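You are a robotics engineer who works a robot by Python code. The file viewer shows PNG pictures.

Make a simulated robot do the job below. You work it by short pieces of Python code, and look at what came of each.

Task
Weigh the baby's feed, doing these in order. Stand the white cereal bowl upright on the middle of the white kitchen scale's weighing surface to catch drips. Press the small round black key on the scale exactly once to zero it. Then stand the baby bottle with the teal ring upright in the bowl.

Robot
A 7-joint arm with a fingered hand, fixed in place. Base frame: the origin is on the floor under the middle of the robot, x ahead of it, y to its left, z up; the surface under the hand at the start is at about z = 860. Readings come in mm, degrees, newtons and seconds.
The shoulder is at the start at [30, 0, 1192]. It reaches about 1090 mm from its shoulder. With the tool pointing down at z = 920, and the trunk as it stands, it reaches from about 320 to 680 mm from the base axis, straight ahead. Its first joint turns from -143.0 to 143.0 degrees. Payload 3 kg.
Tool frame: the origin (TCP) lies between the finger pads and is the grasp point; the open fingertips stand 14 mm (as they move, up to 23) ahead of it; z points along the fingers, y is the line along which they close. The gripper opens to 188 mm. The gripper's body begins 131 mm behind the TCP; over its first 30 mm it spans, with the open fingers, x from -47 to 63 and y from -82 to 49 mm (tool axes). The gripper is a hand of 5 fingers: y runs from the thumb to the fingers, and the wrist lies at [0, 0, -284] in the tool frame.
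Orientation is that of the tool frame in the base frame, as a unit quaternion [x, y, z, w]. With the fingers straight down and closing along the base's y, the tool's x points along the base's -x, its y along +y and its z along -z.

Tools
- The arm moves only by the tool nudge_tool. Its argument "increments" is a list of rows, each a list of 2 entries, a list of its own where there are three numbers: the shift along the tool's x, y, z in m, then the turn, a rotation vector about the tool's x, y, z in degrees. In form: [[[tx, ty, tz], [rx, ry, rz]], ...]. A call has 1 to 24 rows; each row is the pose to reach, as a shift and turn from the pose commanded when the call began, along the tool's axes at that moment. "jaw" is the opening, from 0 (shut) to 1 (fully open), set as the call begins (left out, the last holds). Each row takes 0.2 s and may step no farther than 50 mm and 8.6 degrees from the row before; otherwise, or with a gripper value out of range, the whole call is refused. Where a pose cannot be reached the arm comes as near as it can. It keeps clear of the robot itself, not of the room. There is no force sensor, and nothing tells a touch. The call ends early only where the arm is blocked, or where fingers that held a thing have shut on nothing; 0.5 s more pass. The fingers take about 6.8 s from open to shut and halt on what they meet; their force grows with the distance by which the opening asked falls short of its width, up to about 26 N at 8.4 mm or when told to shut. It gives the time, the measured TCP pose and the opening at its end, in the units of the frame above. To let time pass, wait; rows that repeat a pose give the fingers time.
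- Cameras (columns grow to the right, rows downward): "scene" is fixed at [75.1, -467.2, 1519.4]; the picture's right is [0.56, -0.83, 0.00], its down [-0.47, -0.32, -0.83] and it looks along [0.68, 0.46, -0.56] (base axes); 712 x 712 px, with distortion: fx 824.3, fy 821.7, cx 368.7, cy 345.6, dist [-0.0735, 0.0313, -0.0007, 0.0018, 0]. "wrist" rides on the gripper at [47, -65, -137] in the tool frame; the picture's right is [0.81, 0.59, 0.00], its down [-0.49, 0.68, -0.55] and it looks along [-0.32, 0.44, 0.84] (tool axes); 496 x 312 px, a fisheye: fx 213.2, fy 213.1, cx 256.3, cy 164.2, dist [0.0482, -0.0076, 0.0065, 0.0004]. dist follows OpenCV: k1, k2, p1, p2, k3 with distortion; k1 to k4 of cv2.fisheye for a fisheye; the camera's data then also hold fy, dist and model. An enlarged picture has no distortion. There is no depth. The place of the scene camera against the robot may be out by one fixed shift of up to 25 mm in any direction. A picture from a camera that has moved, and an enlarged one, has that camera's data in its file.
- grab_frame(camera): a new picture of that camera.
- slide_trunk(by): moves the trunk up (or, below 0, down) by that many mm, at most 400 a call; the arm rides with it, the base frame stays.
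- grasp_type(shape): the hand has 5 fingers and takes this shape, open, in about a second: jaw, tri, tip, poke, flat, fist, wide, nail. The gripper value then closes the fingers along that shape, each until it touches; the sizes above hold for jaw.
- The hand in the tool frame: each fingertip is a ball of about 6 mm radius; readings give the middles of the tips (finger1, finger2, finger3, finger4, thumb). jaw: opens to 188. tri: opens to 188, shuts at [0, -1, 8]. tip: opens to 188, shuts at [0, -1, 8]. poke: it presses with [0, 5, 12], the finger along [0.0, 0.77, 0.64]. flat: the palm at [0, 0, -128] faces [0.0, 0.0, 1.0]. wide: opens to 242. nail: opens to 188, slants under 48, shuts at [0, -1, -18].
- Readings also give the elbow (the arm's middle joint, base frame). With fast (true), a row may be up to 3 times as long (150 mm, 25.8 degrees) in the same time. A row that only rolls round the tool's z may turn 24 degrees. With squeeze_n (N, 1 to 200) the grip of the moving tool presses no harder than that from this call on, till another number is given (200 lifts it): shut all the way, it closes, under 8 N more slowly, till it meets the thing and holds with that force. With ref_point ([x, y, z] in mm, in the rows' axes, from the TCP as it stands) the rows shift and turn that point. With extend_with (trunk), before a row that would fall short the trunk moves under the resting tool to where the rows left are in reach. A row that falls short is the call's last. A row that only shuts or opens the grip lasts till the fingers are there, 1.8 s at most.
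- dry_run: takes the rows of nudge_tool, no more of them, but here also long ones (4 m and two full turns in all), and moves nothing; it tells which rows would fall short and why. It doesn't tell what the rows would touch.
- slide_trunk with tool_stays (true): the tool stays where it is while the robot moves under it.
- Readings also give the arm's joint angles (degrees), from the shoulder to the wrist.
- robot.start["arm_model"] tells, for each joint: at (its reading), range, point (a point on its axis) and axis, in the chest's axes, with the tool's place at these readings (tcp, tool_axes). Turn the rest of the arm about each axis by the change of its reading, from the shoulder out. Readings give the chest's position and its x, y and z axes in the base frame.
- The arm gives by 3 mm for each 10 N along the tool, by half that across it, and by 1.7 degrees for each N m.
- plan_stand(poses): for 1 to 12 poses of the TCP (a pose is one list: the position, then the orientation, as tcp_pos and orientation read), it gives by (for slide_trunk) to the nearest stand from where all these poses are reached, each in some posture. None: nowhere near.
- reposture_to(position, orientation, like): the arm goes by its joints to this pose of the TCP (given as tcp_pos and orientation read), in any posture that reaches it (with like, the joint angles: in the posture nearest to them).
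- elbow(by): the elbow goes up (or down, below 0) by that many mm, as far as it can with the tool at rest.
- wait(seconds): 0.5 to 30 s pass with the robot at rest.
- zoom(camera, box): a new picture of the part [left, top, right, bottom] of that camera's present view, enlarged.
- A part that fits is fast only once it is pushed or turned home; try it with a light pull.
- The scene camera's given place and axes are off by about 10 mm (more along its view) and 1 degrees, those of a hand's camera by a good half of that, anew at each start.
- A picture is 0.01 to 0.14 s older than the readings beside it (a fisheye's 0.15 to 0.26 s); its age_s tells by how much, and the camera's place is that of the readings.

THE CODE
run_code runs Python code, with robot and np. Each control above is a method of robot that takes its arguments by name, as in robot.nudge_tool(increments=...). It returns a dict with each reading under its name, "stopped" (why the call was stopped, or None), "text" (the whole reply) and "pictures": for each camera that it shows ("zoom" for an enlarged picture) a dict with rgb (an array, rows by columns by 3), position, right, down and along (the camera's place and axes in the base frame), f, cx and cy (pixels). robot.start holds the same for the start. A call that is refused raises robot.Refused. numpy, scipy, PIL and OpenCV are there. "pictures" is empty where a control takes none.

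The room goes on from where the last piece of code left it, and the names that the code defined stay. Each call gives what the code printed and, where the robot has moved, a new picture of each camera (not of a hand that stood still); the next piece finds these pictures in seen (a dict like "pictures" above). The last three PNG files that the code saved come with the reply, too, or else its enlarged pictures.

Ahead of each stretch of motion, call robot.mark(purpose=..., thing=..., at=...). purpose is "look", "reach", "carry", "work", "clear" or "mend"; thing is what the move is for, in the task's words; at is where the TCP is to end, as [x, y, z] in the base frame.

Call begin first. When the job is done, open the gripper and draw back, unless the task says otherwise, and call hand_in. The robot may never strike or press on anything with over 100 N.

Request:
begin()

```text
The code runs in /workdir/runs/start0.
t: 0.0
tcp_pos: [548.2, 177.3, 1178.4]
orientation: [0.0, 1.0, 0.0, -0.001]
opening: 187.7
shape: jaw
fingertips: [[94.6, -30.6, 8.1], [58.9, 80.2, 8.5], [-59.3, 80.9, 8.9], [-94.9, -31.5, 8.4], [0.4, -100.1, 8.0]]
joint angles: [-2.0, 15.8, -11.9, 11.2, 15.9, 28.5, -71.3]
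elbow: [361.5, 115.5, 1557.2]
trunk travel left (down, up): [-300.0, 190.0]
chest position: [0.5, -1.1, 1277.2]
chest axes: [[1.0, -0.0002, 0.0], [0.0002, 1.0, 0.0], [0.0, 0.0, 1.0]]
at 0 s; pictures: scene, wrist
```

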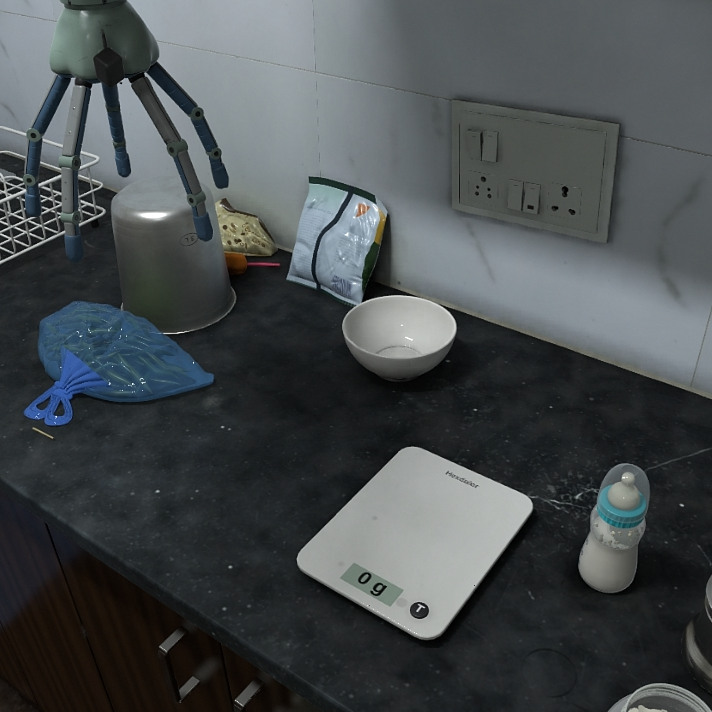

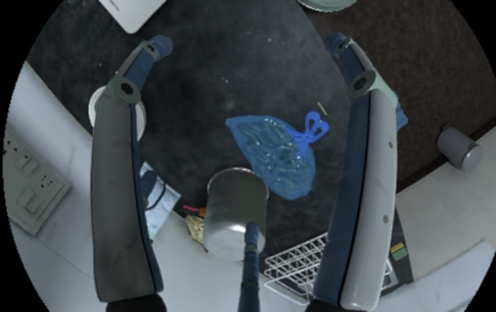

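```python
import json
s=robot.start
print({k:(v if k not in('pictures',) else None) for k,v in s.items()})
for c,p in s['pictures'].items():
    print(c,{k:v for k,v in p.items() if k!='rgb'})
from PIL import Image
z1=robot.zoom(camera='scene',box=[320,260,480,420])
z2=robot.zoom(camera='scene',box=[280,410,550,680])
z3=robot.zoom(camera='scene',box=[530,440,700,610])
for i,z in enumerate([z1,z2,z3]):
    p=z['pictures']['zoom']; print({k:v for k,v in p.items() if k!='rgb'},p['rgb'].shape)
    Image.fromarray(p['rgb']).save(f'z{i}.png')
```

```text
{'stopped': None, 'text': 't: 0.0\ntcp_pos: [548.2, 177.3, 1178.4]\norientation: [0.0, 1.0, 0.0, -0.001]\nopening: 187.7\nshape: jaw\nfingertips: [[94.6, -30.6, 8.1], [58.9, 80.2, 8.5], [-59.3, 80.9, 8.9], [-94.9, -31.5, 8.4], [0.4, -100.1, 8.0]]\njoint angles: [-2.0, 15.8, -11.9, 11.2, 15.9, 28.5, -71.3]\nelbow: [361.5, 115.5, 1557.2]\ntrunk travel left (down, up): [-300.0, 190.0]\nchest position: [0.5, -1.1, 1277.2]\nchest axes: [[1.0, -0.0002, 0.0], [0.0002, 1.0, 0.0], [0.0, 0.0, 1.0]]', 't': 0.0, 'tcp_pos': [548.2, 177.3, 1178.4], 'orientation': [0.0, 1.0, 0.0, -0.001], 'opening': 187.7, 'shape': 'jaw', 'fingertips': [[94.6, -30.6, 8.1], [58.9, 80.2, 8.5], [-59.3, 80.9, 8.9], [-94.9, -31.5, 8.4], [0.4, -100.1, 8.0]], 'joint angles': [-2.0, 15.8, -11.9, 11.2, 15.9, 28.5, -71.3], 'elbow': [361.5, 115.5, 1557.2], 'trunk travel left (down, up)': [-300.0, 190.0], 'chest position': [0.5, -1.1, 1277.2], 'chest axes': [[1.0, -0.0002, 0.0], [0.0002, 1.0, 0.0], [0.0, 0.0, 1.0]], 'pictures': None, 'arm_model': {'at': [-1.97, 15.8, -11.87, 11.22, 15.86, 28.46, -71.32], 'range': [[-141.0, 141.0], [-24.0, 37.0], [-36.0, 36.0], [-17.0, 37.0], [-164.0, 164.0], [-39.0, 39.0], [-172.0, 172.0]], 'point': [[30.0, 0.0, -85.0], [78.2, 1.7, 109.9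], [166.0, 17.2, 191.1], [361.8, 115.2, 281.0], [419.0, 134.5, 276.2], [547.8, 177.8, 185.3], [547.8, 177.8, 125.3]], 'axis': [[0.0, 0.0, -1.0], [-0.1033, 2.9982, 0.0], [1.353, 0.0466, -1.4722], [-1.311, 3.6184, -1.0903], [0.9447, 0.3181, -0.0802], [-0.9574, 2.8431, -0.0005], [0.0001, -0.0001, -1.0]], 'slides': [False, False, False, False, False, False, False], 'tcp': [547.8, 177.8, -98.5], 'tool_axes': [[-1.0, 0.0012, -0.0001], [0.0012, 1.0, -0.0001], [0.0001, -0.0001, -1.0]]}}
scene {'position': array([  75.1, -467.2, 1519.4]), 'right': array([ 0.5606, -0.8281,  0.    ]), 'down': array([-0.4664, -0.3158, -0.8263]), 'along': array([ 0.6842,  0.4632, -0.5633]), 'f': 824.3, 'cx': 368.7, 'cy': 345.6, 'fy': 821.7, 'dist': array([-0.0735,  0.0313, -0.0007,  0.0018,  0.    ]), 'model': 'radial', 'age_s': 0.059}
wrist {'position': array([ 500.9,  113.4, 1314.6]), 'right': array([-0.8079,  0.5894, -0.001 ]), 'down': array([0.4934, 0.6772, 0.5458]), 'along': array([ 0.3223,  0.4404, -0.838 ]), 'f': 213.2, 'cx': 256.3, 'cy': 164.2, 'fy': 213.1, 'dist': array([ 0.0482, -0.0076,  0.0065,  0.0004]), 'model': 'fisheye', 'age_s': 0.238}
{'position': array([  75.1, -467.2, 1519.4]), 'right': array([ 0.5606, -0.8281,  0.    ]), 'down': array([-0.4664, -0.3158, -0.8263]), 'along': array([ 0.6842,  0.4632, -0.5633]), 'f': 3651.0, 'cx': 217.3, 'cy': 380.9, 'age_s': 0.059} (712, 712, 3)
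{'position': array([  75.1, -467.2, 1519.4]), 'right': array([ 0.5606, -0.8281,  0.    ]), 'down': array([-0.4664, -0.3158, -0.8263]), 'along': array([ 0.6842,  0.4632, -0.5633]), 'f': 2127.5, 'cx': 235.2, 'cy': -167.0, 'age_s': 0.059} (712, 712, 3)
{'position': array([  75.1, -467.2, 1519.4]), 'right': array([ 0.5606, -0.8281,  0.    ]), 'down': array([-0.4664, -0.3158, -0.8263]), 'along': array([ 0.6842,  0.4632, -0.5633]), 'f': 3356.2, 'cx': -658.6, 'cy': -387.1, 'age_s': 0.059} (712, 712, 3)
at 0 s; pictures: z0.png, z1.png, z2.png
```

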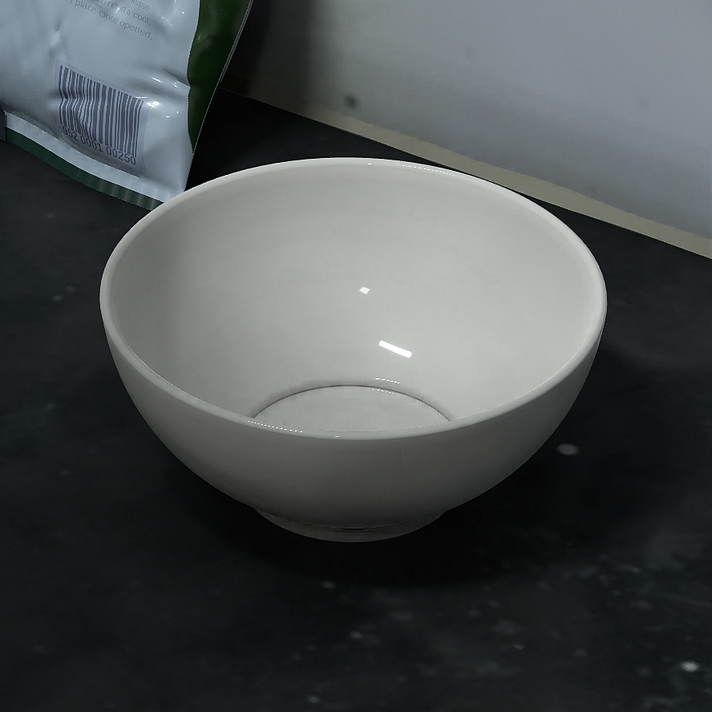

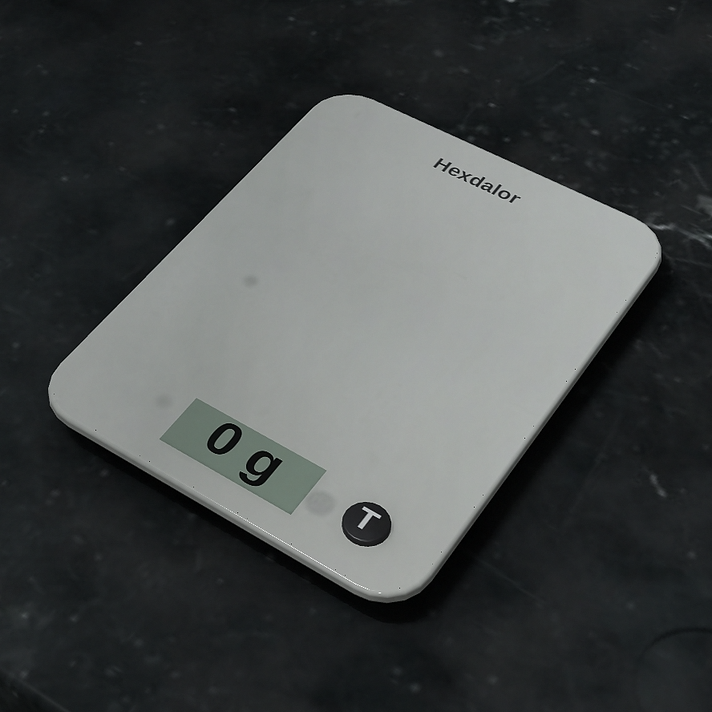

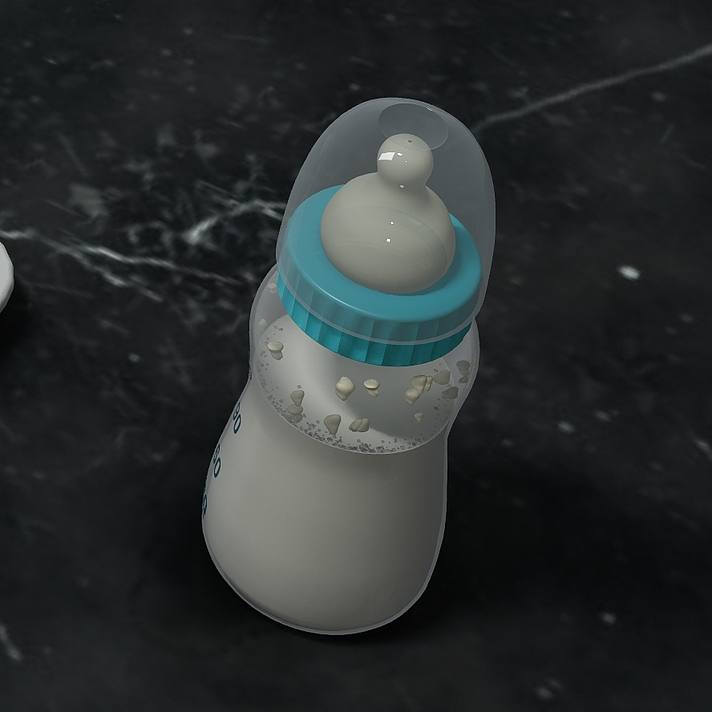

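```python
import cv2
from scipy.spatial.transform import Rotation as Rot, Slerp
from scipy.optimize import least_squares
from PIL import ImageDraw
def Rc(p): return np.array([p['right'],p['down'],p['along']],float)
def proj(p,P):
    P=np.atleast_2d(np.array(P,float)); q=(P-p['position'])@Rc(p).T
    K=np.array([[p['f'],0,p['cx']],[0,p.get('fy',p['f']),p['cy']],[0,0,1.]])
    if p.get('model')=='fisheye':
        r=np.hypot(q[:,0],q[:,1]); th=np.arctan2(r,q[:,2]); d=p['dist']
        td=th*(1+d[0]*th**2+d[1]*th**4+d[2]*th**6+d[3]*th**8)
        return np.c_[K[0,0]*td*q[:,0]/r+K[0,2],K[1,1]*td*q[:,1]/r+K[1,2]]
    d=p.get('dist',np.zeros(5))
    return cv2.projectPoints(q,np.zeros(3),np.zeros(3),K,np.array(d,float))[0].reshape(-1,2)
def ray(p,uv):
    uv=np.atleast_2d(np.array(uv,float))
    K=np.array([[p['f'],0,p['cx']],[0,p.get('fy',p['f']),p['cy']],[0,0,1.]])
    if p.get('model')=='fisheye':
        x=(uv[:,0]-K[0,2])/K[0,0]; y=(uv[:,1]-K[1,2])/K[1,1]; td=np.hypot(x,y); th=td.copy(); d=p['dist']
        for _ in range(30): th=td/(1+d[0]*th**2+d[1]*th**4+d[2]*th**6+d[3]*th**8)
        v=np.c_[np.sin(th)*x/td,np.sin(th)*y/td,np.cos(th)]
    else:
        n=cv2.undistortPoints(uv.reshape(-1,1,2),K,np.array(p.get('dist',np.zeros(5)),float)).reshape(-1,2)
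        v=np.c_[n,np.ones(len(n))]
    v=v@Rc(p); return v/np.linalg.norm(v,axis=1)[:,None]
def onz(p,uv,z):
    v=ray(p,uv); t=(z-p['position'][2])/v[:,2]; return p['position']+v*t[:,None]
def tips(r):
    R=Rot.from_quat(r['orientation']); return R.apply(np.array(r['fingertips']))+np.array(r['tcp_pos'])
def show(p,name,pts=None,scale=1,uv=None):
    im=Image.fromarray(p['rgb']); im=im.resize((int(im.width*scale),int(im.height*scale)),Image.LANCZOS); d=ImageDraw.Draw(im)
    if pts is not None:
        for u,v in (proj(p,pts)+.5)*scale: d.ellipse([u-1.5,v-1.5,u+1.5,v+1.5],fill=(255,0,0))
    if uv is not None:
        for u,v in (np.array(uv)+.5)*scale: d.ellipse([u-1.5,v-1.5,u+1.5,v+1.5],fill=(0,255,0))
    im.save(name)
S0=s['pictures']['scene'];W0=s['pictures']['wrist']
Z1,Z2,Z3=[z['pictures']['zoom'] for z in (z1,z2,z3)]
ZH=robot.zoom(camera='scene',box=[0,20,260,280])['pictures']['zoom']
show(ZH,'a.png',tips(s),1.5)
print(proj(ZH,tips(s)))
show(W0,'b.png',tips(s),3)
print('bowl',onz(Z1,[[100,298],[607,300],[350,157],[350,440]],925))
print('scale',onz(Z2,[[335,85],[675,245],[405,610],[35,400],[367,520]],880))
print('bottle',onz(Z3,[[320,540]],865))
```

```text
[[127.86683115 643.38879309]
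 [ 17.56407825 529.06029844]
 [266.28829494 428.33259412]
 [525.92010261 460.0967293 ]
 [475.71906639 591.67771402]]
bowl [[813.85013415  75.28285429 925.        ]
 [897.8640337  -50.77693647 925.        ]
 [925.23337998  57.44539684 925.        ]
 [793.54932443 -26.05579133 925.        ]]
scale [[ 708.77361207  -92.99520774  880.        ]
 [ 702.52279541 -263.12551131  880.        ]
 [ 487.97803326 -258.93576438  880.        ]
 [ 488.96403685  -94.2904963   880.        ]
 [ 512.84821167 -228.48343208  880.        ]]
bottle [[ 669.37247523 -355.99849023  865.        ]]
at 0 s; pictures: a.png, b.png
```

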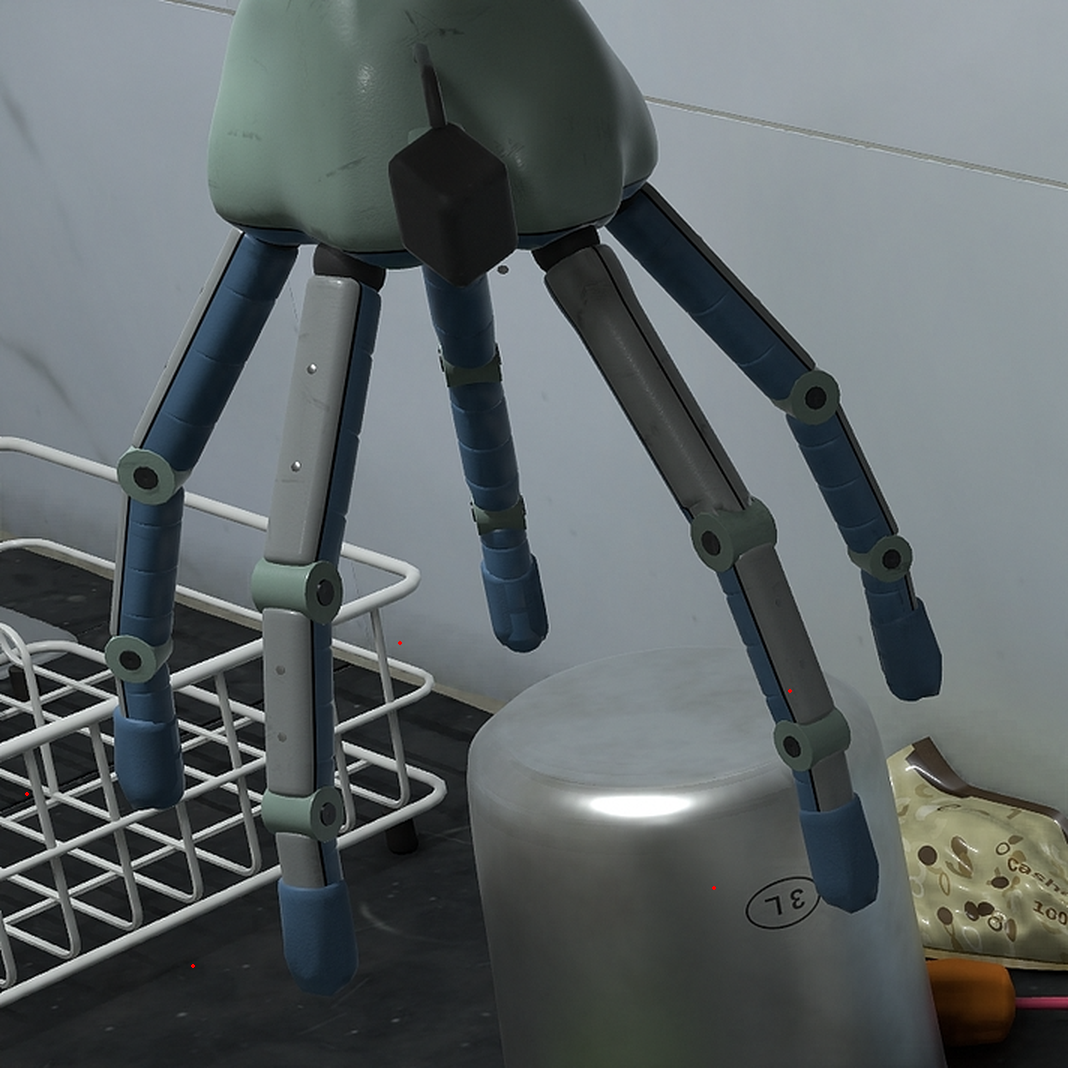

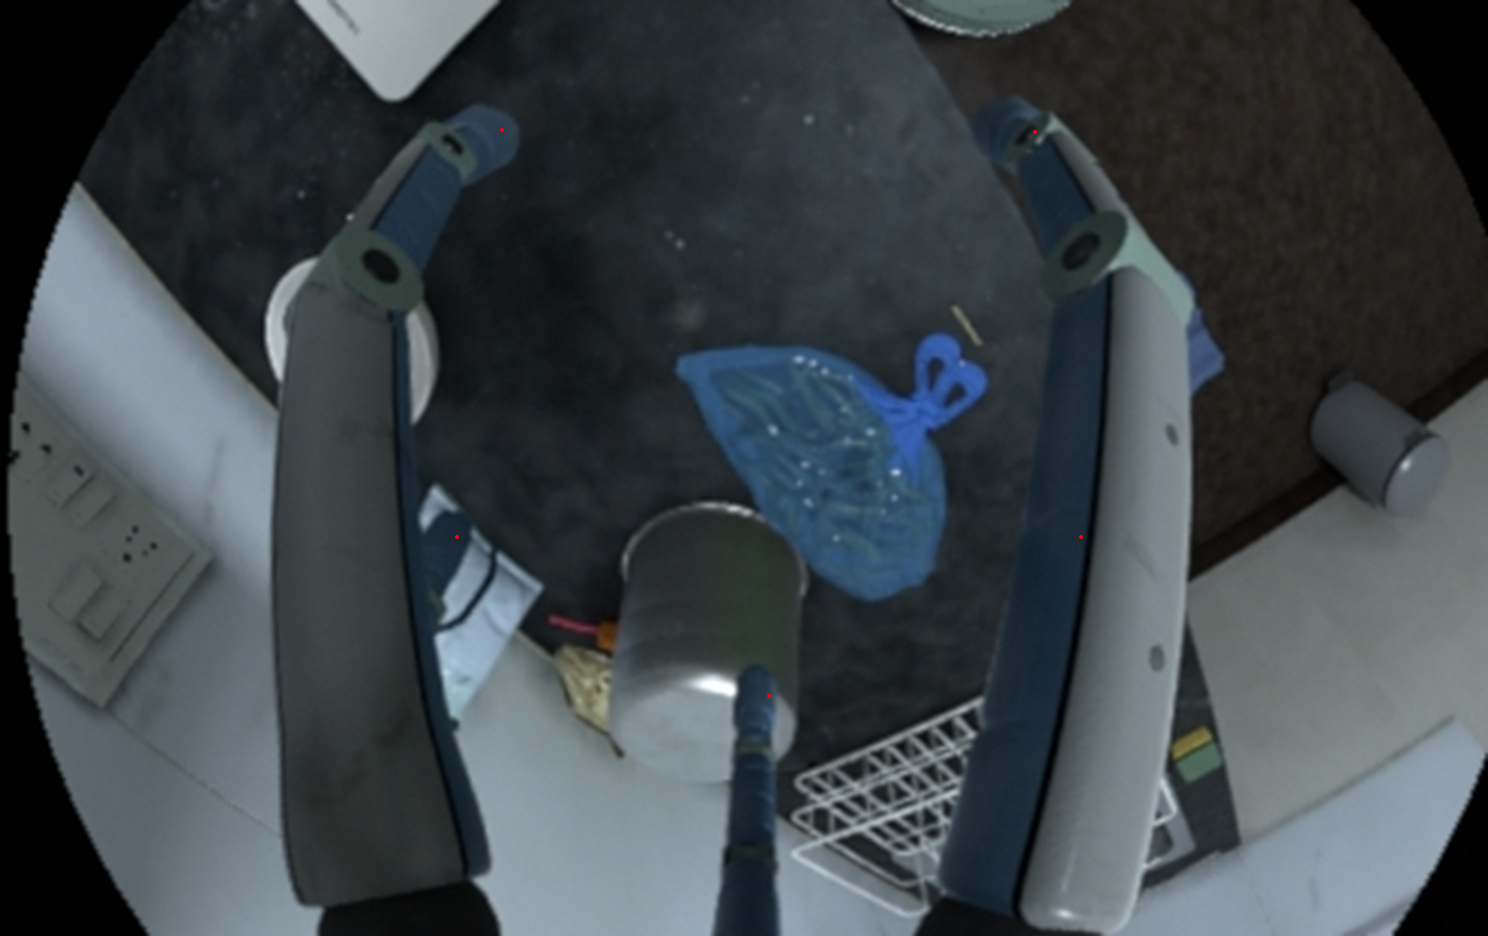

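```python
def zoom(cam,box):
    return robot.zoom(camera=cam,box=box)['pictures']['zoom']
WA=zoom('wrist',[60,0,220,160]); WB=zoom('wrist',[190,0,350,160]); WC=zoom('wrist',[0,100,200,300])
for n,p in zip('abc',(WA,WB,WC)):
    print({k:v for k,v in p.items() if k!='rgb'},p['rgb'].shape); show(p,n+'.png',None,2)
```

```text
{'position': array([ 500.9,  113.4, 1314.6]), 'right': array([-0.8079,  0.5894, -0.001 ]), 'down': array([0.4934, 0.6772, 0.5458]), 'along': array([ 0.3223,  0.4404, -0.838 ]), 'f': 233.4, 'cx': 500.4, 'cy': 500.4, 'age_s': 0.238} (496, 496, 3)
{'position': array([ 500.9,  113.4, 1314.6]), 'right': array([-0.8079,  0.5894, -0.001 ]), 'down': array([0.4934, 0.6772, 0.5458]), 'along': array([ 0.3223,  0.4404, -0.838 ]), 'f': 503.5, 'cx': 202.0, 'cy': 505.7, 'age_s': 0.238} (496, 496, 3)
{'position': array([ 500.9,  113.4, 1314.6]), 'right': array([-0.8079,  0.5894, -0.001 ]), 'down': array([0.4934, 0.6772, 0.5458]), 'along': array([ 0.3223,  0.4404, -0.838 ]), 'f': 115.7, 'cx': 247.8, 'cy': 247.8, 'age_s': 0.238} (496, 496, 3)
at 0 s; pictures: a.png, b.png, c.png
```

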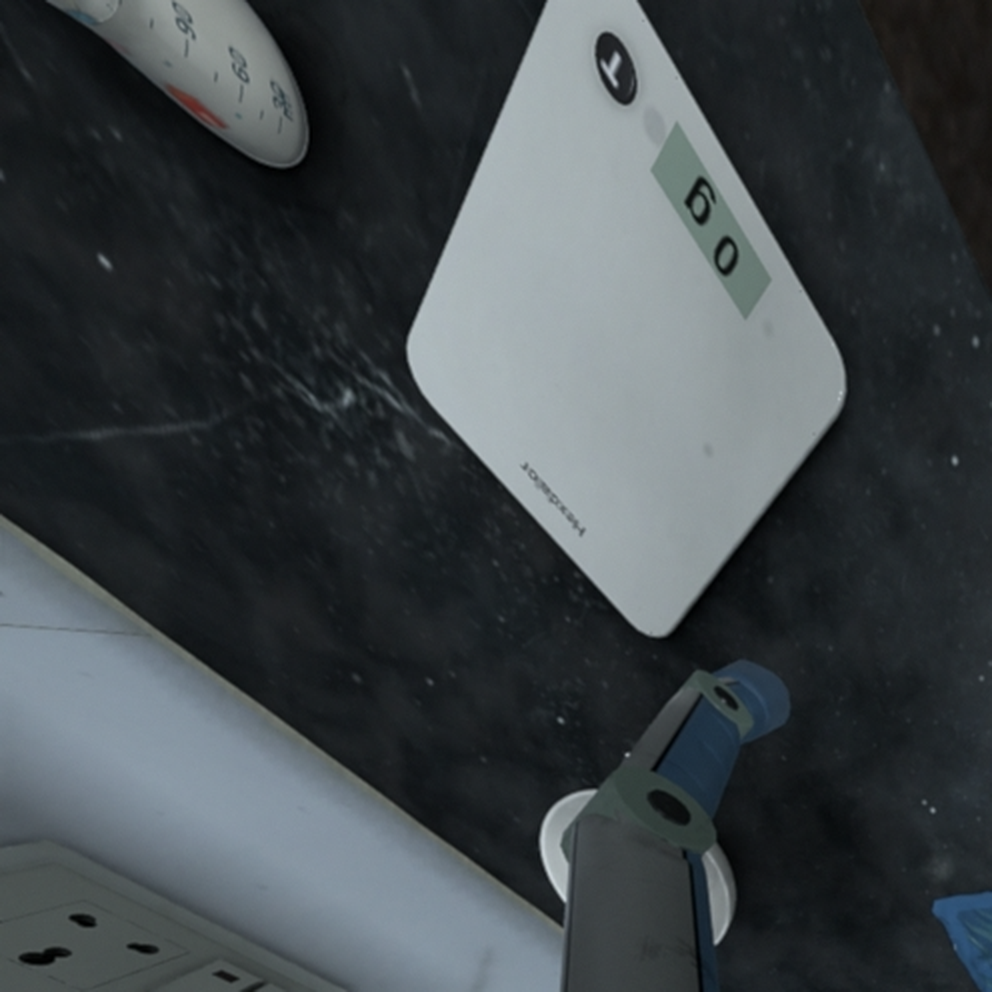

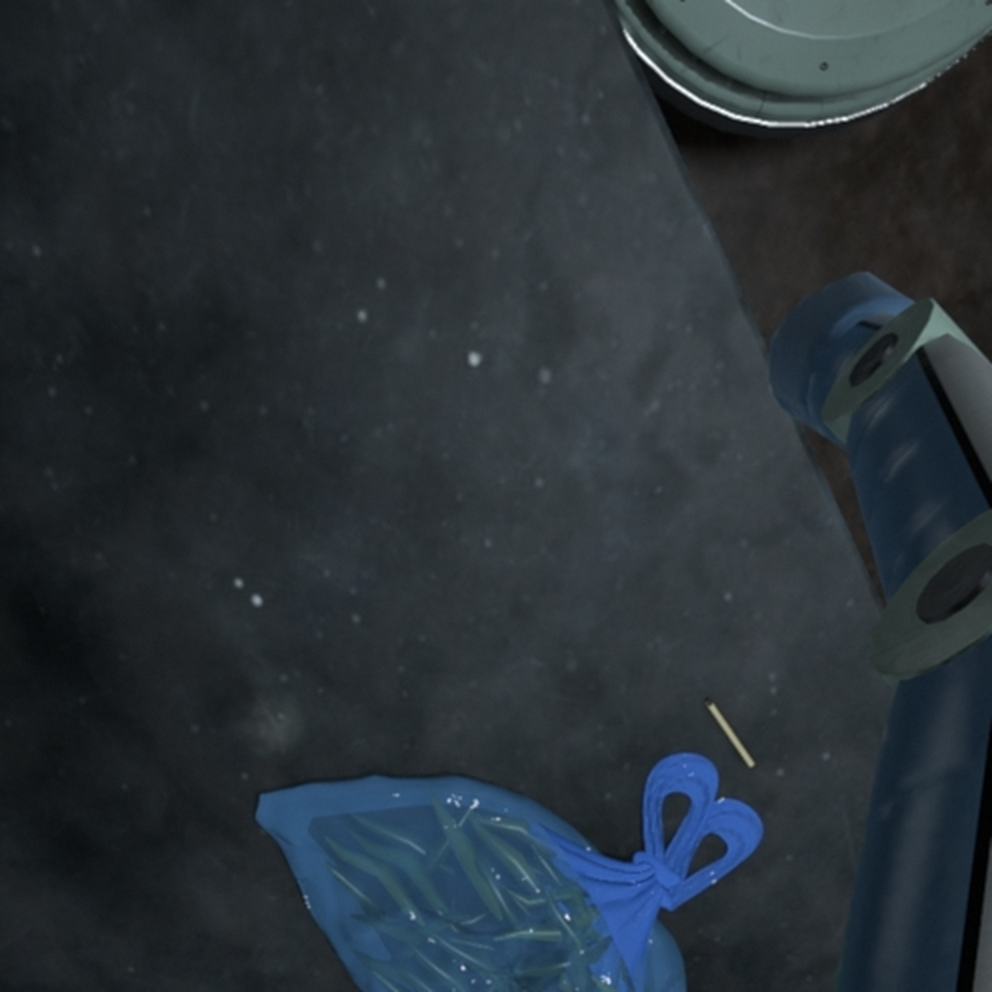

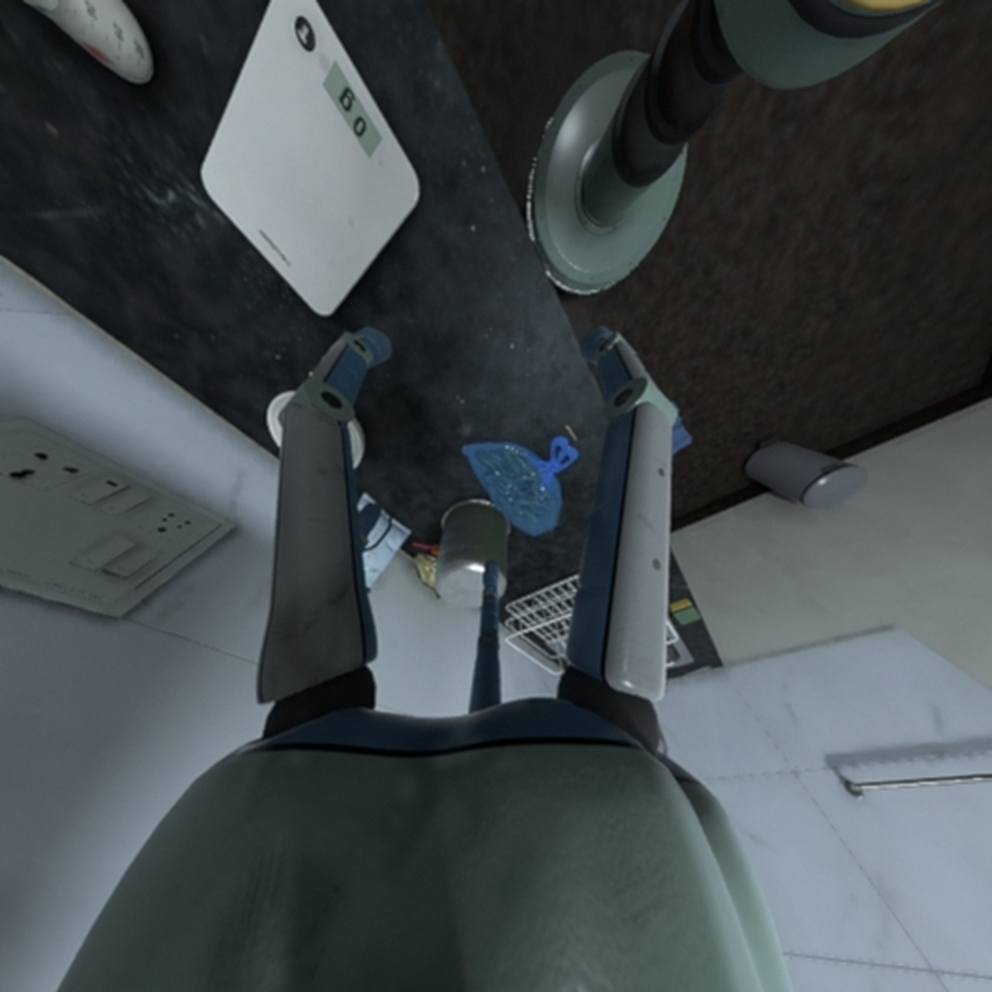

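```python
SA=zoom('scene',[10,350,310,650]); SB=zoom('scene',[440,80,640,280])
WD=zoom('wrist',[5,120,85,240])
print({k:v for k,v in WD.items() if k!='rgb'})
show(SA,'a.png',None,1.5);show(SB,'b.png',None,1.5);show(Z2,'c.png',None,2)
```

```text
{'position': array([ 500.9,  113.4, 1314.6]), 'right': array([-0.8079,  0.5894, -0.001 ]), 'down': array([0.4934, 0.6772, 0.5458]), 'along': array([ 0.3223,  0.4404, -0.838 ]), 'f': 115.7, 'cx': 247.8, 'cy': 247.8, 'age_s': 0.238}
at 0 s; pictures: a.png, b.png, c.png
```

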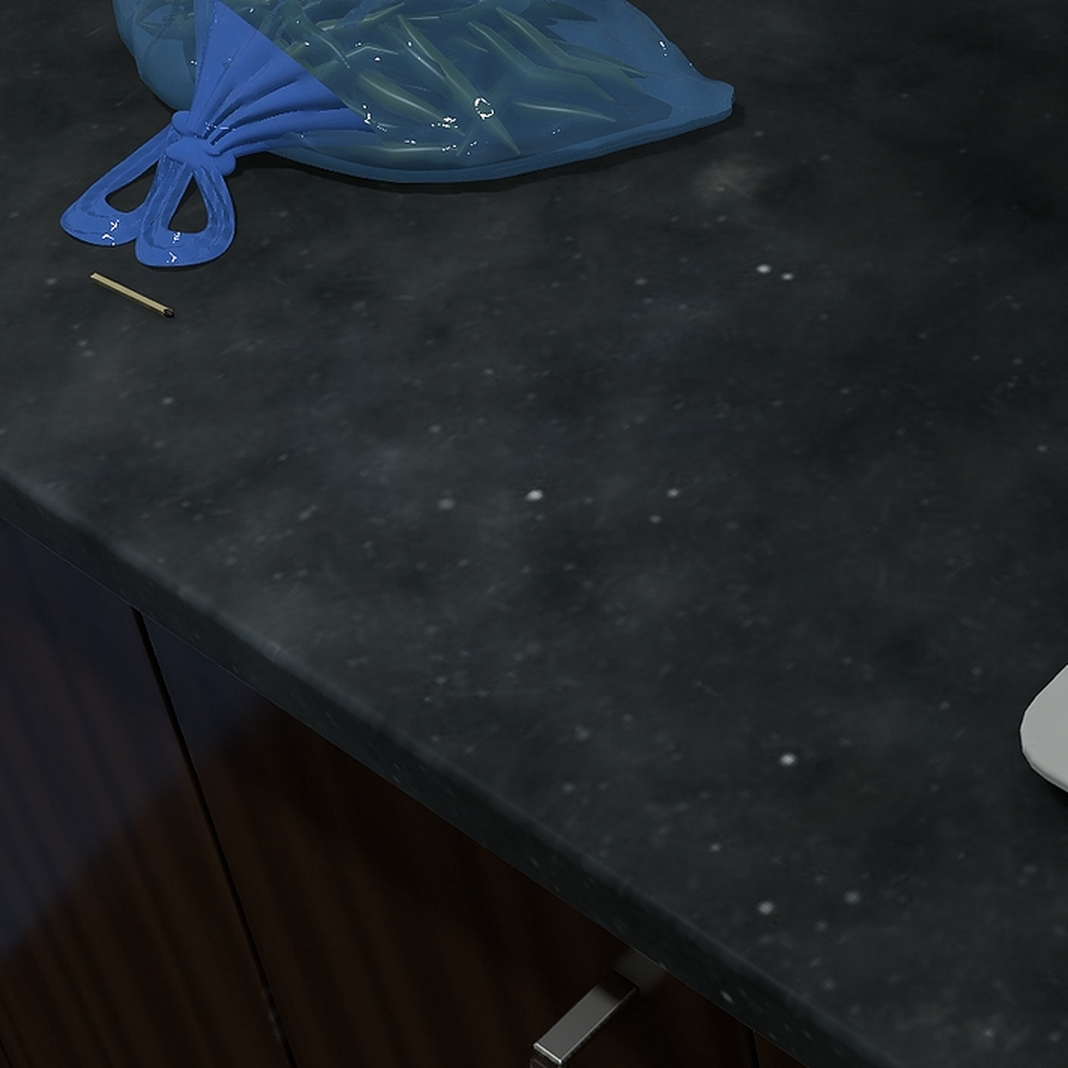

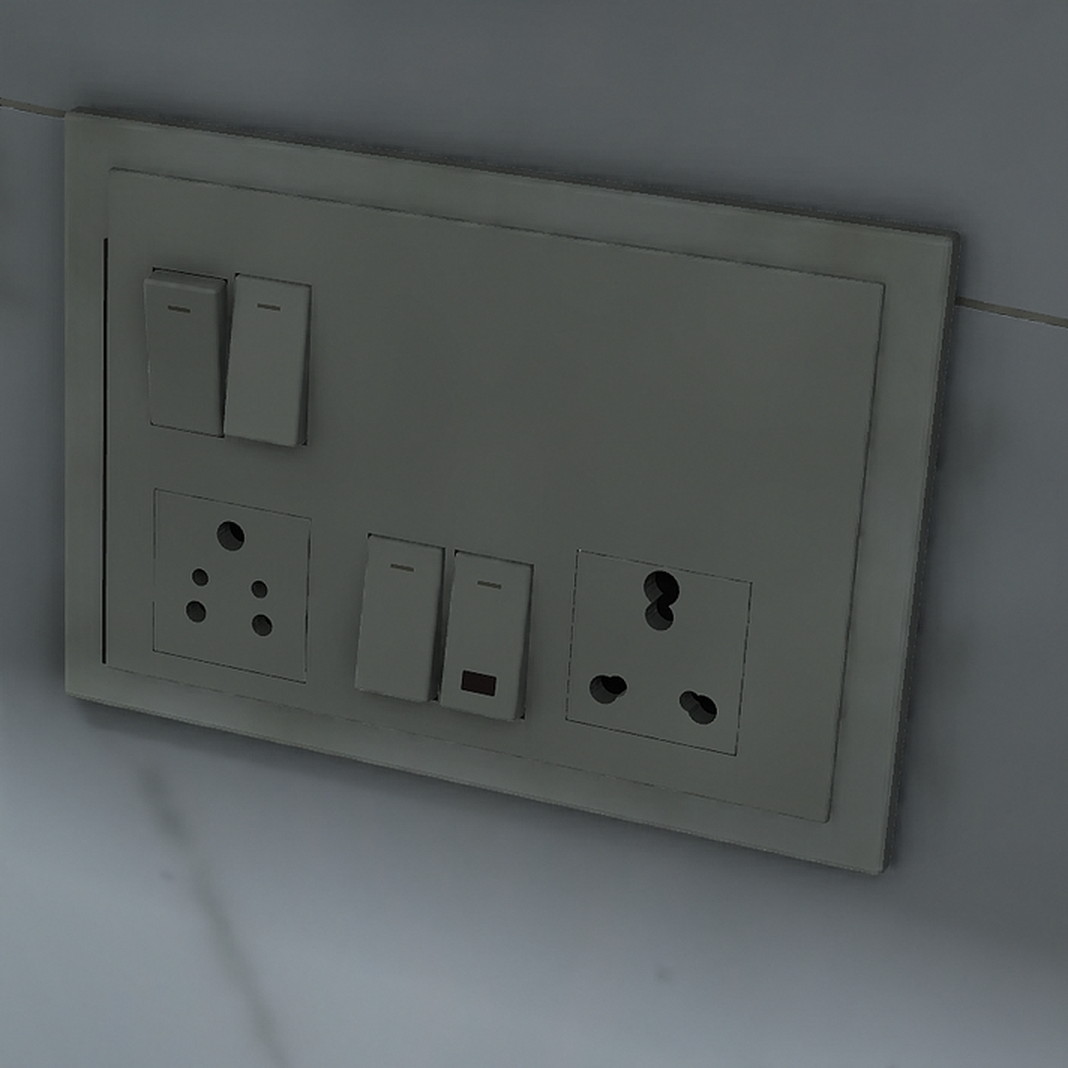

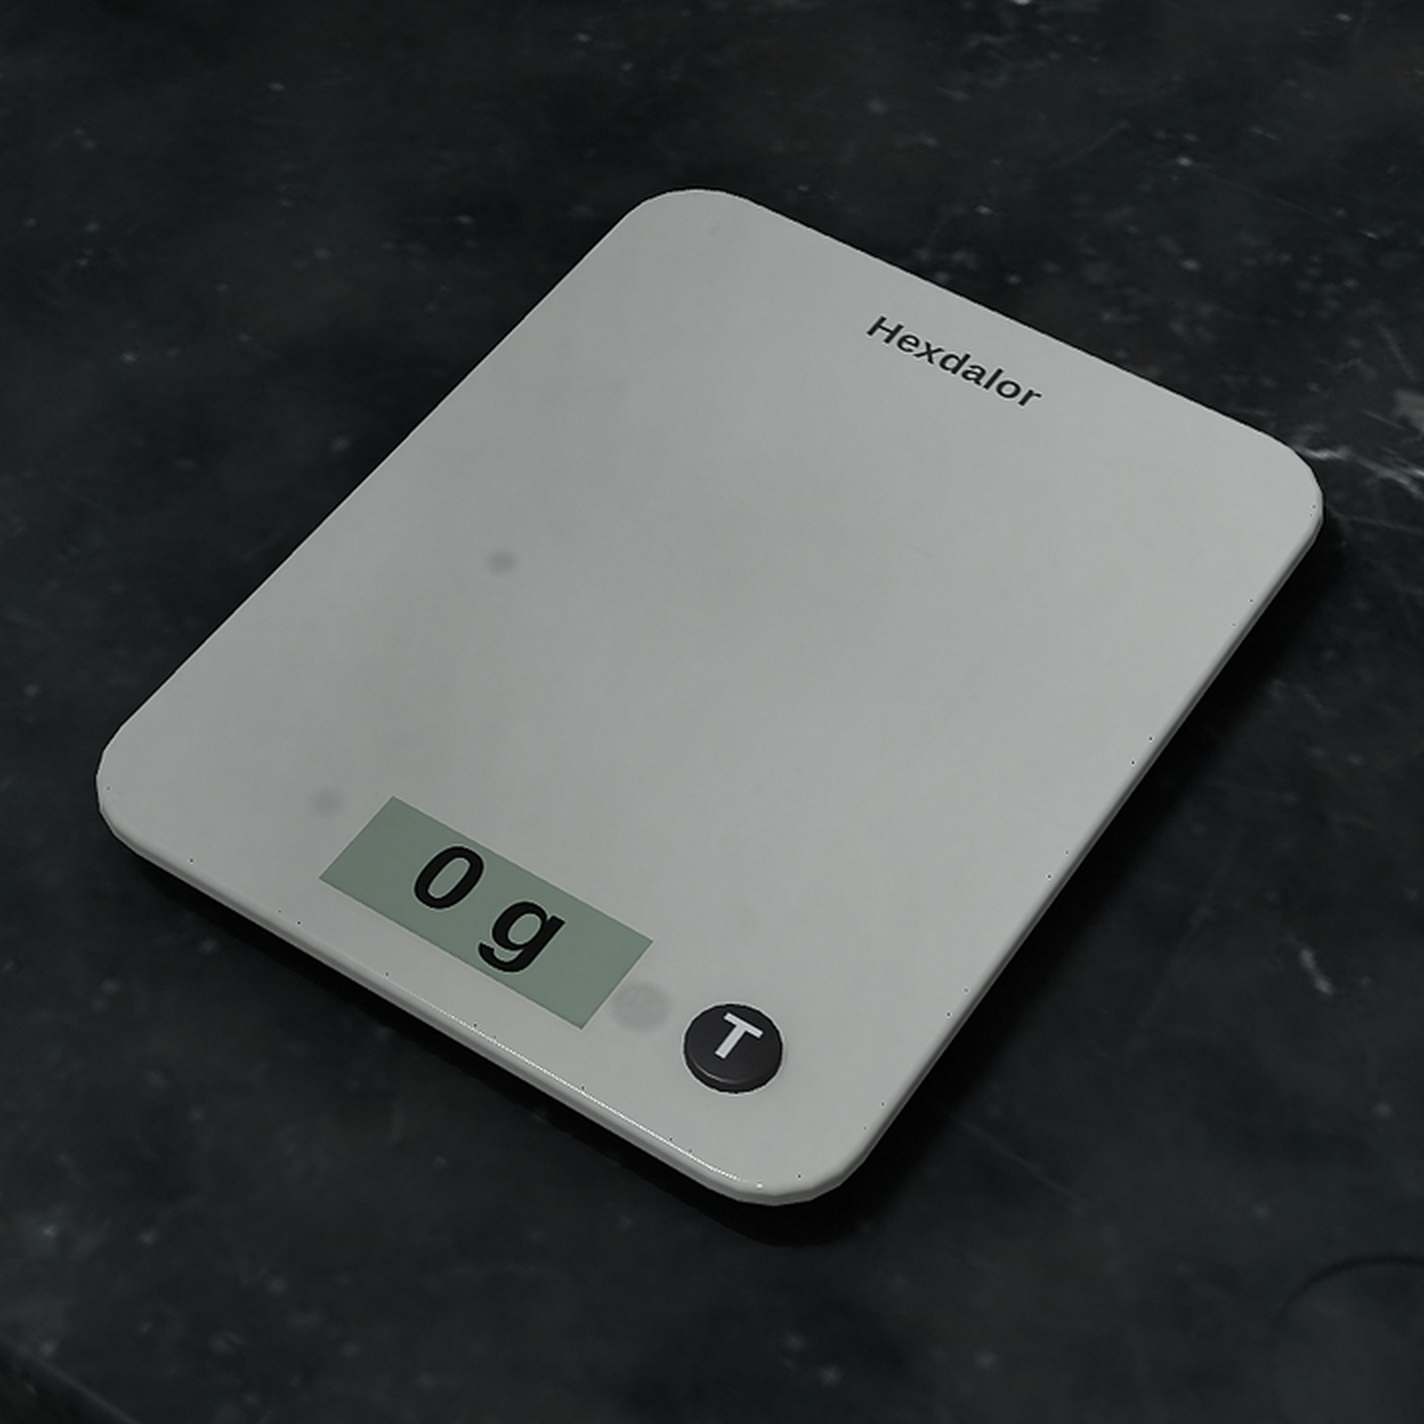

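```python
OBS=[]  # (pic, cam, name, uv, sigma_px)
def add(p,cam,sc,d,sig=0.7):
    for n,uv in d.items(): OBS.append((p,cam,n,(np.array(uv,float)+.5)/sc-.5,sig))
add(SA,'s',1.5,dict(t1=(764,269),t2=(787,276),t3=(534,495),t4=(673,493),t5=(655,519),t6=(446,504),t7=(787,759),t8=(766,908),t9=(852,898),t10=(168,401),m=(93,277)))
add(WB,'w',2,dict(t1=(257,600),t2=(238,583),t3=(474,359),t4=(362,316),t5=(381,284),t6=(545,376),t10=(727,596),m=(752,765)))
add(WA,'w',2,dict(t7=(955,461),t8=(975,341),t9=(937,330),t1=(933,809),t2=(925,803),t11=(104,261),sA=(746,319),sB=(651,171),sC=(677,122),sD=(771,279),s1=(708,450),s2=(768,328),hl=(143,947),hr=(83,920),ht=(44,957),hi=(226,975)))
add(Z3,'s',1,dict(t11=(629,272)))
add(Z2,'s',2,dict(sA=(391,796),sB=(653,941),sC=(584,1029),sD=(319,878),s1=(501,562),s2=(327,802)))
add(SB,'s',1.5,dict(hl=(608,689),hr=(698,707),ht=(660,600),hi=(478,683),h5=(231,536)),1.5)
add(WC,'w',2,dict(h5=(162,530)))
FIX=[] # (pic, cam, P, uv, sig)
for P,uv in zip(tips(s),[(320,970),(151,786),(520,632),(911,679),(846,888)]): FIX.append((ZH,'s',P,np.array(uv)/1.5,5))
CAL={'s':np.zeros(6),'w':np.zeros(6)}
def cor(p,cam,c=None):
    c=CAL[cam] if c is None else c
    q=dict(p); R=Rc(p); U,_,V=np.linalg.svd(R); R=U@V
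    q['position']=p['position']+c[:3]@R
    R2=Rot.from_rotvec(np.radians(c[3:])).as_matrix()@R
    q['right'],q['down'],q['along']=R2; return q
def tri(rs):
    A=np.zeros((3,3));b=np.zeros(3)
    for o,v in rs: M=np.eye(3)-np.outer(v,v);A+=M;b+=M@o
    return np.linalg.solve(A,b)
def BA(verbose=True):
    global PTS,ZT,ZS
    names=sorted({o[2] for o in OBS}); names=[n for n in names if sum(o[2]==n for o in OBS)>1]
    X0=np.array([tri([(cor(o[0],o[1])['position'],ray(cor(o[0],o[1]),o[3])[0]) for o in OBS if o[2]==n]) for n in names])
    ob=[o for o in OBS if o[2] in names]
    def f(x):
        c={'s':x[:6],'w':x[6:12]}; zt,zs=x[12:14]; X=x[14:].reshape(-1,3); r=[]; cache={}
        def g(p,cam):
            if id(p) not in cache: cache[id(p)]=cor(p,cam,c[cam])
            return cache[id(p)]
        for p,cam,n,uv,sg in ob: r+=list((proj(g(p,cam),X[names.index(n)])[0]-uv)/sg)
        for p,cam,P,uv,sg in FIX: r+=list((proj(g(p,cam),P)[0]-uv)/sg)
        for i,n in enumerate(names):
            if n[0]=='t': r.append((X[i,2]-zt)/.2)
            if n[0]=='s': r.append((X[i,2]-zs)/.3)
        r+=list(x[:3]/18)+list(x[3:6]/1.0)+list(x[6:9]/4)+list(x[9:12]/.5)+[(zt-860)/5]
        return np.array(r)
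    sol=least_squares(f,np.r_[CAL['s'],CAL['w'],860,880,X0.ravel()],loss='soft_l1',f_scale=2,x_scale='jac')
    x=sol.x; CAL['s']=x[:6];CAL['w']=x[6:12];ZT,ZS=x[12:14]; PTS=dict(zip(names,x[14:].reshape(-1,3)))
    sd=np.sqrt(np.diag(np.linalg.inv(sol.jac.T@sol.jac)))
    np.set_printoptions(precision=2,suppress=True,linewidth=150)
    print(x[:14]);print(sd[:14]); r=f(x)
    print('rms',np.sqrt(np.mean(r[:2*len(ob)]**2)),[(o[2],o[1],r[2*i:2*i+2]) for i,o in enumerate(ob) if np.abs(r[2*i:2*i+2]).max()>2])
    print('fix',r[2*len(ob):2*len(ob)+2*len(FIX)])
    if verbose:
        for i,n in enumerate(names): print(n,PTS[n],sd[14+3*i:17+3*i])
BA()
```

```text
[-15.28 -10.75  13.21   0.71   1.29   0.15   3.72   4.82  -3.01   0.12  -0.12  -0.23 860.98 879.15]
[5.34 2.85 6.71 0.17 0.32 0.22 1.39 2.73 3.24 0.18 0.23 0.33 3.87 3.74]
rms 0.2559019356255206 []
fix [-0.02 -0.6  -0.16  0.31 -0.09 -0.03  0.22  0.17 -0.46 -0.39]
h5 [ 990.6    19.09 1079.69] [6.16 4.15 2.67]
hi [ 984.83  -53.66 1060.81] [5.88 4.09 2.58]
hl [ 989.73  -85.07 1065.71] [5.94 4.16 2.52]
hr [ 989.95 -107.96 1067.18] [5.96 4.22 2.5 ]
ht [ 990.16  -94.92 1091.58] [5.93 4.18 2.37]
m [462.54 344.67 862.19] [2.69 4.36 4.02]
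s1 [571.14 -97.51 879.09] [3.22 3.18 3.74]
s2 [ 501.86 -105.48  879.19] [3.02 3.2  3.74]
sA [ 509.8  -114.8   879.32] [3.07 3.23 3.74]
sB [ 510.28 -174.09  879.1 ] [3.31 3.47 3.74]
sC [ 487.1  -174.36  878.96] [3.26 3.48 3.75]
sD [ 486.6  -115.1   879.25] [3.02 3.24 3.74]
t1 [601.81 152.24 860.98] [2.91 3.26 3.87]
t10 [438.12 270.6  860.98] [2.47 3.83 3.87]
t11 [ 790.22 -354.91  860.99] [5.42 4.85 3.87]
t2 [603.72 142.76 860.99] [2.92 3.23 3.87]
t3 [477.81 135.75 860.98] [2.43 3.19 3.87]
t4 [504.14  99.51 860.96] [2.52 3.08 3.87]
t5 [492.55  95.94 860.96] [2.5  3.07 3.87]
t6 [458.88 156.3  860.96] [2.4  3.27 3.87]
t7 [445.46  -5.72 860.98] [2.61 3.05 3.87]
t8 [403.89 -36.86 861.  ] [2.69 3.14 3.87]
t9 [420.04 -54.08 860.96] [2.74 3.14 3.87]
at 0 s; pictures: none, as the robot has not moved
```

```python
def circ(c,r,z,n=90):
    a=np.linspace(0,2*np.pi,n,endpoint=False); return np.c_[c[0]+r*np.cos(a),c[1]+r*np.sin(a),np.full(n,z)]
def measure():
    global BOWL,BOT,SC,KEY
    c1=cor(Z1,'s')
    rim=[(100,298),(607,300),(350,157),(340,441),(165,203),(500,186),(570,228),(190,408),(520,407),(125,352),(585,352)]
    foot=[(350,542),(300,536),(400,535),(268,520),(436,518)]
    def f(x):
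        return np.r_[np.linalg.norm(onz(c1,rim,x[2])[:,:2]-x[:2],axis=1)-x[3],np.linalg.norm(onz(c1,foot,ZT)[:,:2]-x[:2],axis=1)-x[4]]
    sol=least_squares(f,[855,20,925,75,30]); BOWL=sol.x; print('bowl',BOWL,sol.fun)
    c2=cor(Z2,'s')
    e={'left':[(630,212),(125,725)],'far':[(750,198),(1275,437)],'right':[(1312,530),(850,1165)],'near':[(125,830),(725,1188)]}
    SC={k:onz(c2,np.array(v)/2,ZS) for k,v in e.items()}; print(SC)
    KEY=onz(c2,[(734/2,1043/2)],ZS+3)[0]; print('key',KEY,onz(c2,np.array([(684,1047),(783,1050),(733,1094)])/2,ZS))
    c3=cor(Z3,'s')
    ring=[(287,232),(482,272),(380,320),(320,301),(450,311),(335,184),(456,216)]
    base=[(328,634),(260,614),(400,613),(222,575)]
    top=[(378,121),(448,133),(410,103),(416,151)]
    def f(x):
        g=lambda P,z,r:np.linalg.norm(onz(c3,P,z)[:,:2]-x[:2],axis=1)-r
        return np.r_[g(ring,x[2],x[3]),g(base,ZT+3,x[4]),g(top,x[5],x[6])]
    sol=least_squares(f,[670,-340,970,25,28,1010,8]);BOT=sol.x;print('bottle',BOT,sol.fun)
    show(c1,'a.png',np.r_[circ(BOWL,BOWL[3],BOWL[2]),circ(BOWL,BOWL[4],ZT)],1.5)
    show(c3,'b.png',np.r_[circ(BOT,BOT[3],BOT[2]),circ(BOT,BOT[4],ZT+3),circ(BOT,BOT[6],BOT[5])],1.5)
    show(cor(WA,'w'),'c.png',np.r_[circ(BOWL,BOWL[3],BOWL[2]),circ(BOT,BOT[4],ZT+3),[KEY]],2)
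measure()
```

```text
bowl [828.28  42.55 928.33  74.24  33.2 ] [-0.32  0.15  0.83  0.83 -0.05 -0.15  0.02  0.91  0.37 -1.54 -1.05 -0.21  0.52 -0.29  0.08 -0.1 ]
{'left': array([[672.76, -61.69, 879.15],
       [494.63, -61.99, 879.15]]), 'far': array([[ 691.77,  -81.17,  879.15],
       [ 691.36, -210.42,  879.15]]), 'right': array([[ 671.93, -228.37,  879.15],
       [ 489.82, -228.77,  879.15]]), 'near': array([[ 474.71,  -78.14,  879.15],
       [ 473.44, -213.33,  879.15]])}
key [ 497.81 -199.67  882.15] [[ 493.92 -191.61  879.15]
 [ 503.51 -206.53  879.15]
 [ 490.53 -204.16  879.15]]
bottle [ 651.46 -321.87  966.75   21.78   24.6  1005.1     7.51] [-0.75 -0.24 -0.19  1.41 -0.85  0.2   0.41 -0.17  0.29  0.2  -0.32 -0.31  0.09  0.08  0.14]
at 0 s; pictures: a.png, b.png, c.png
```

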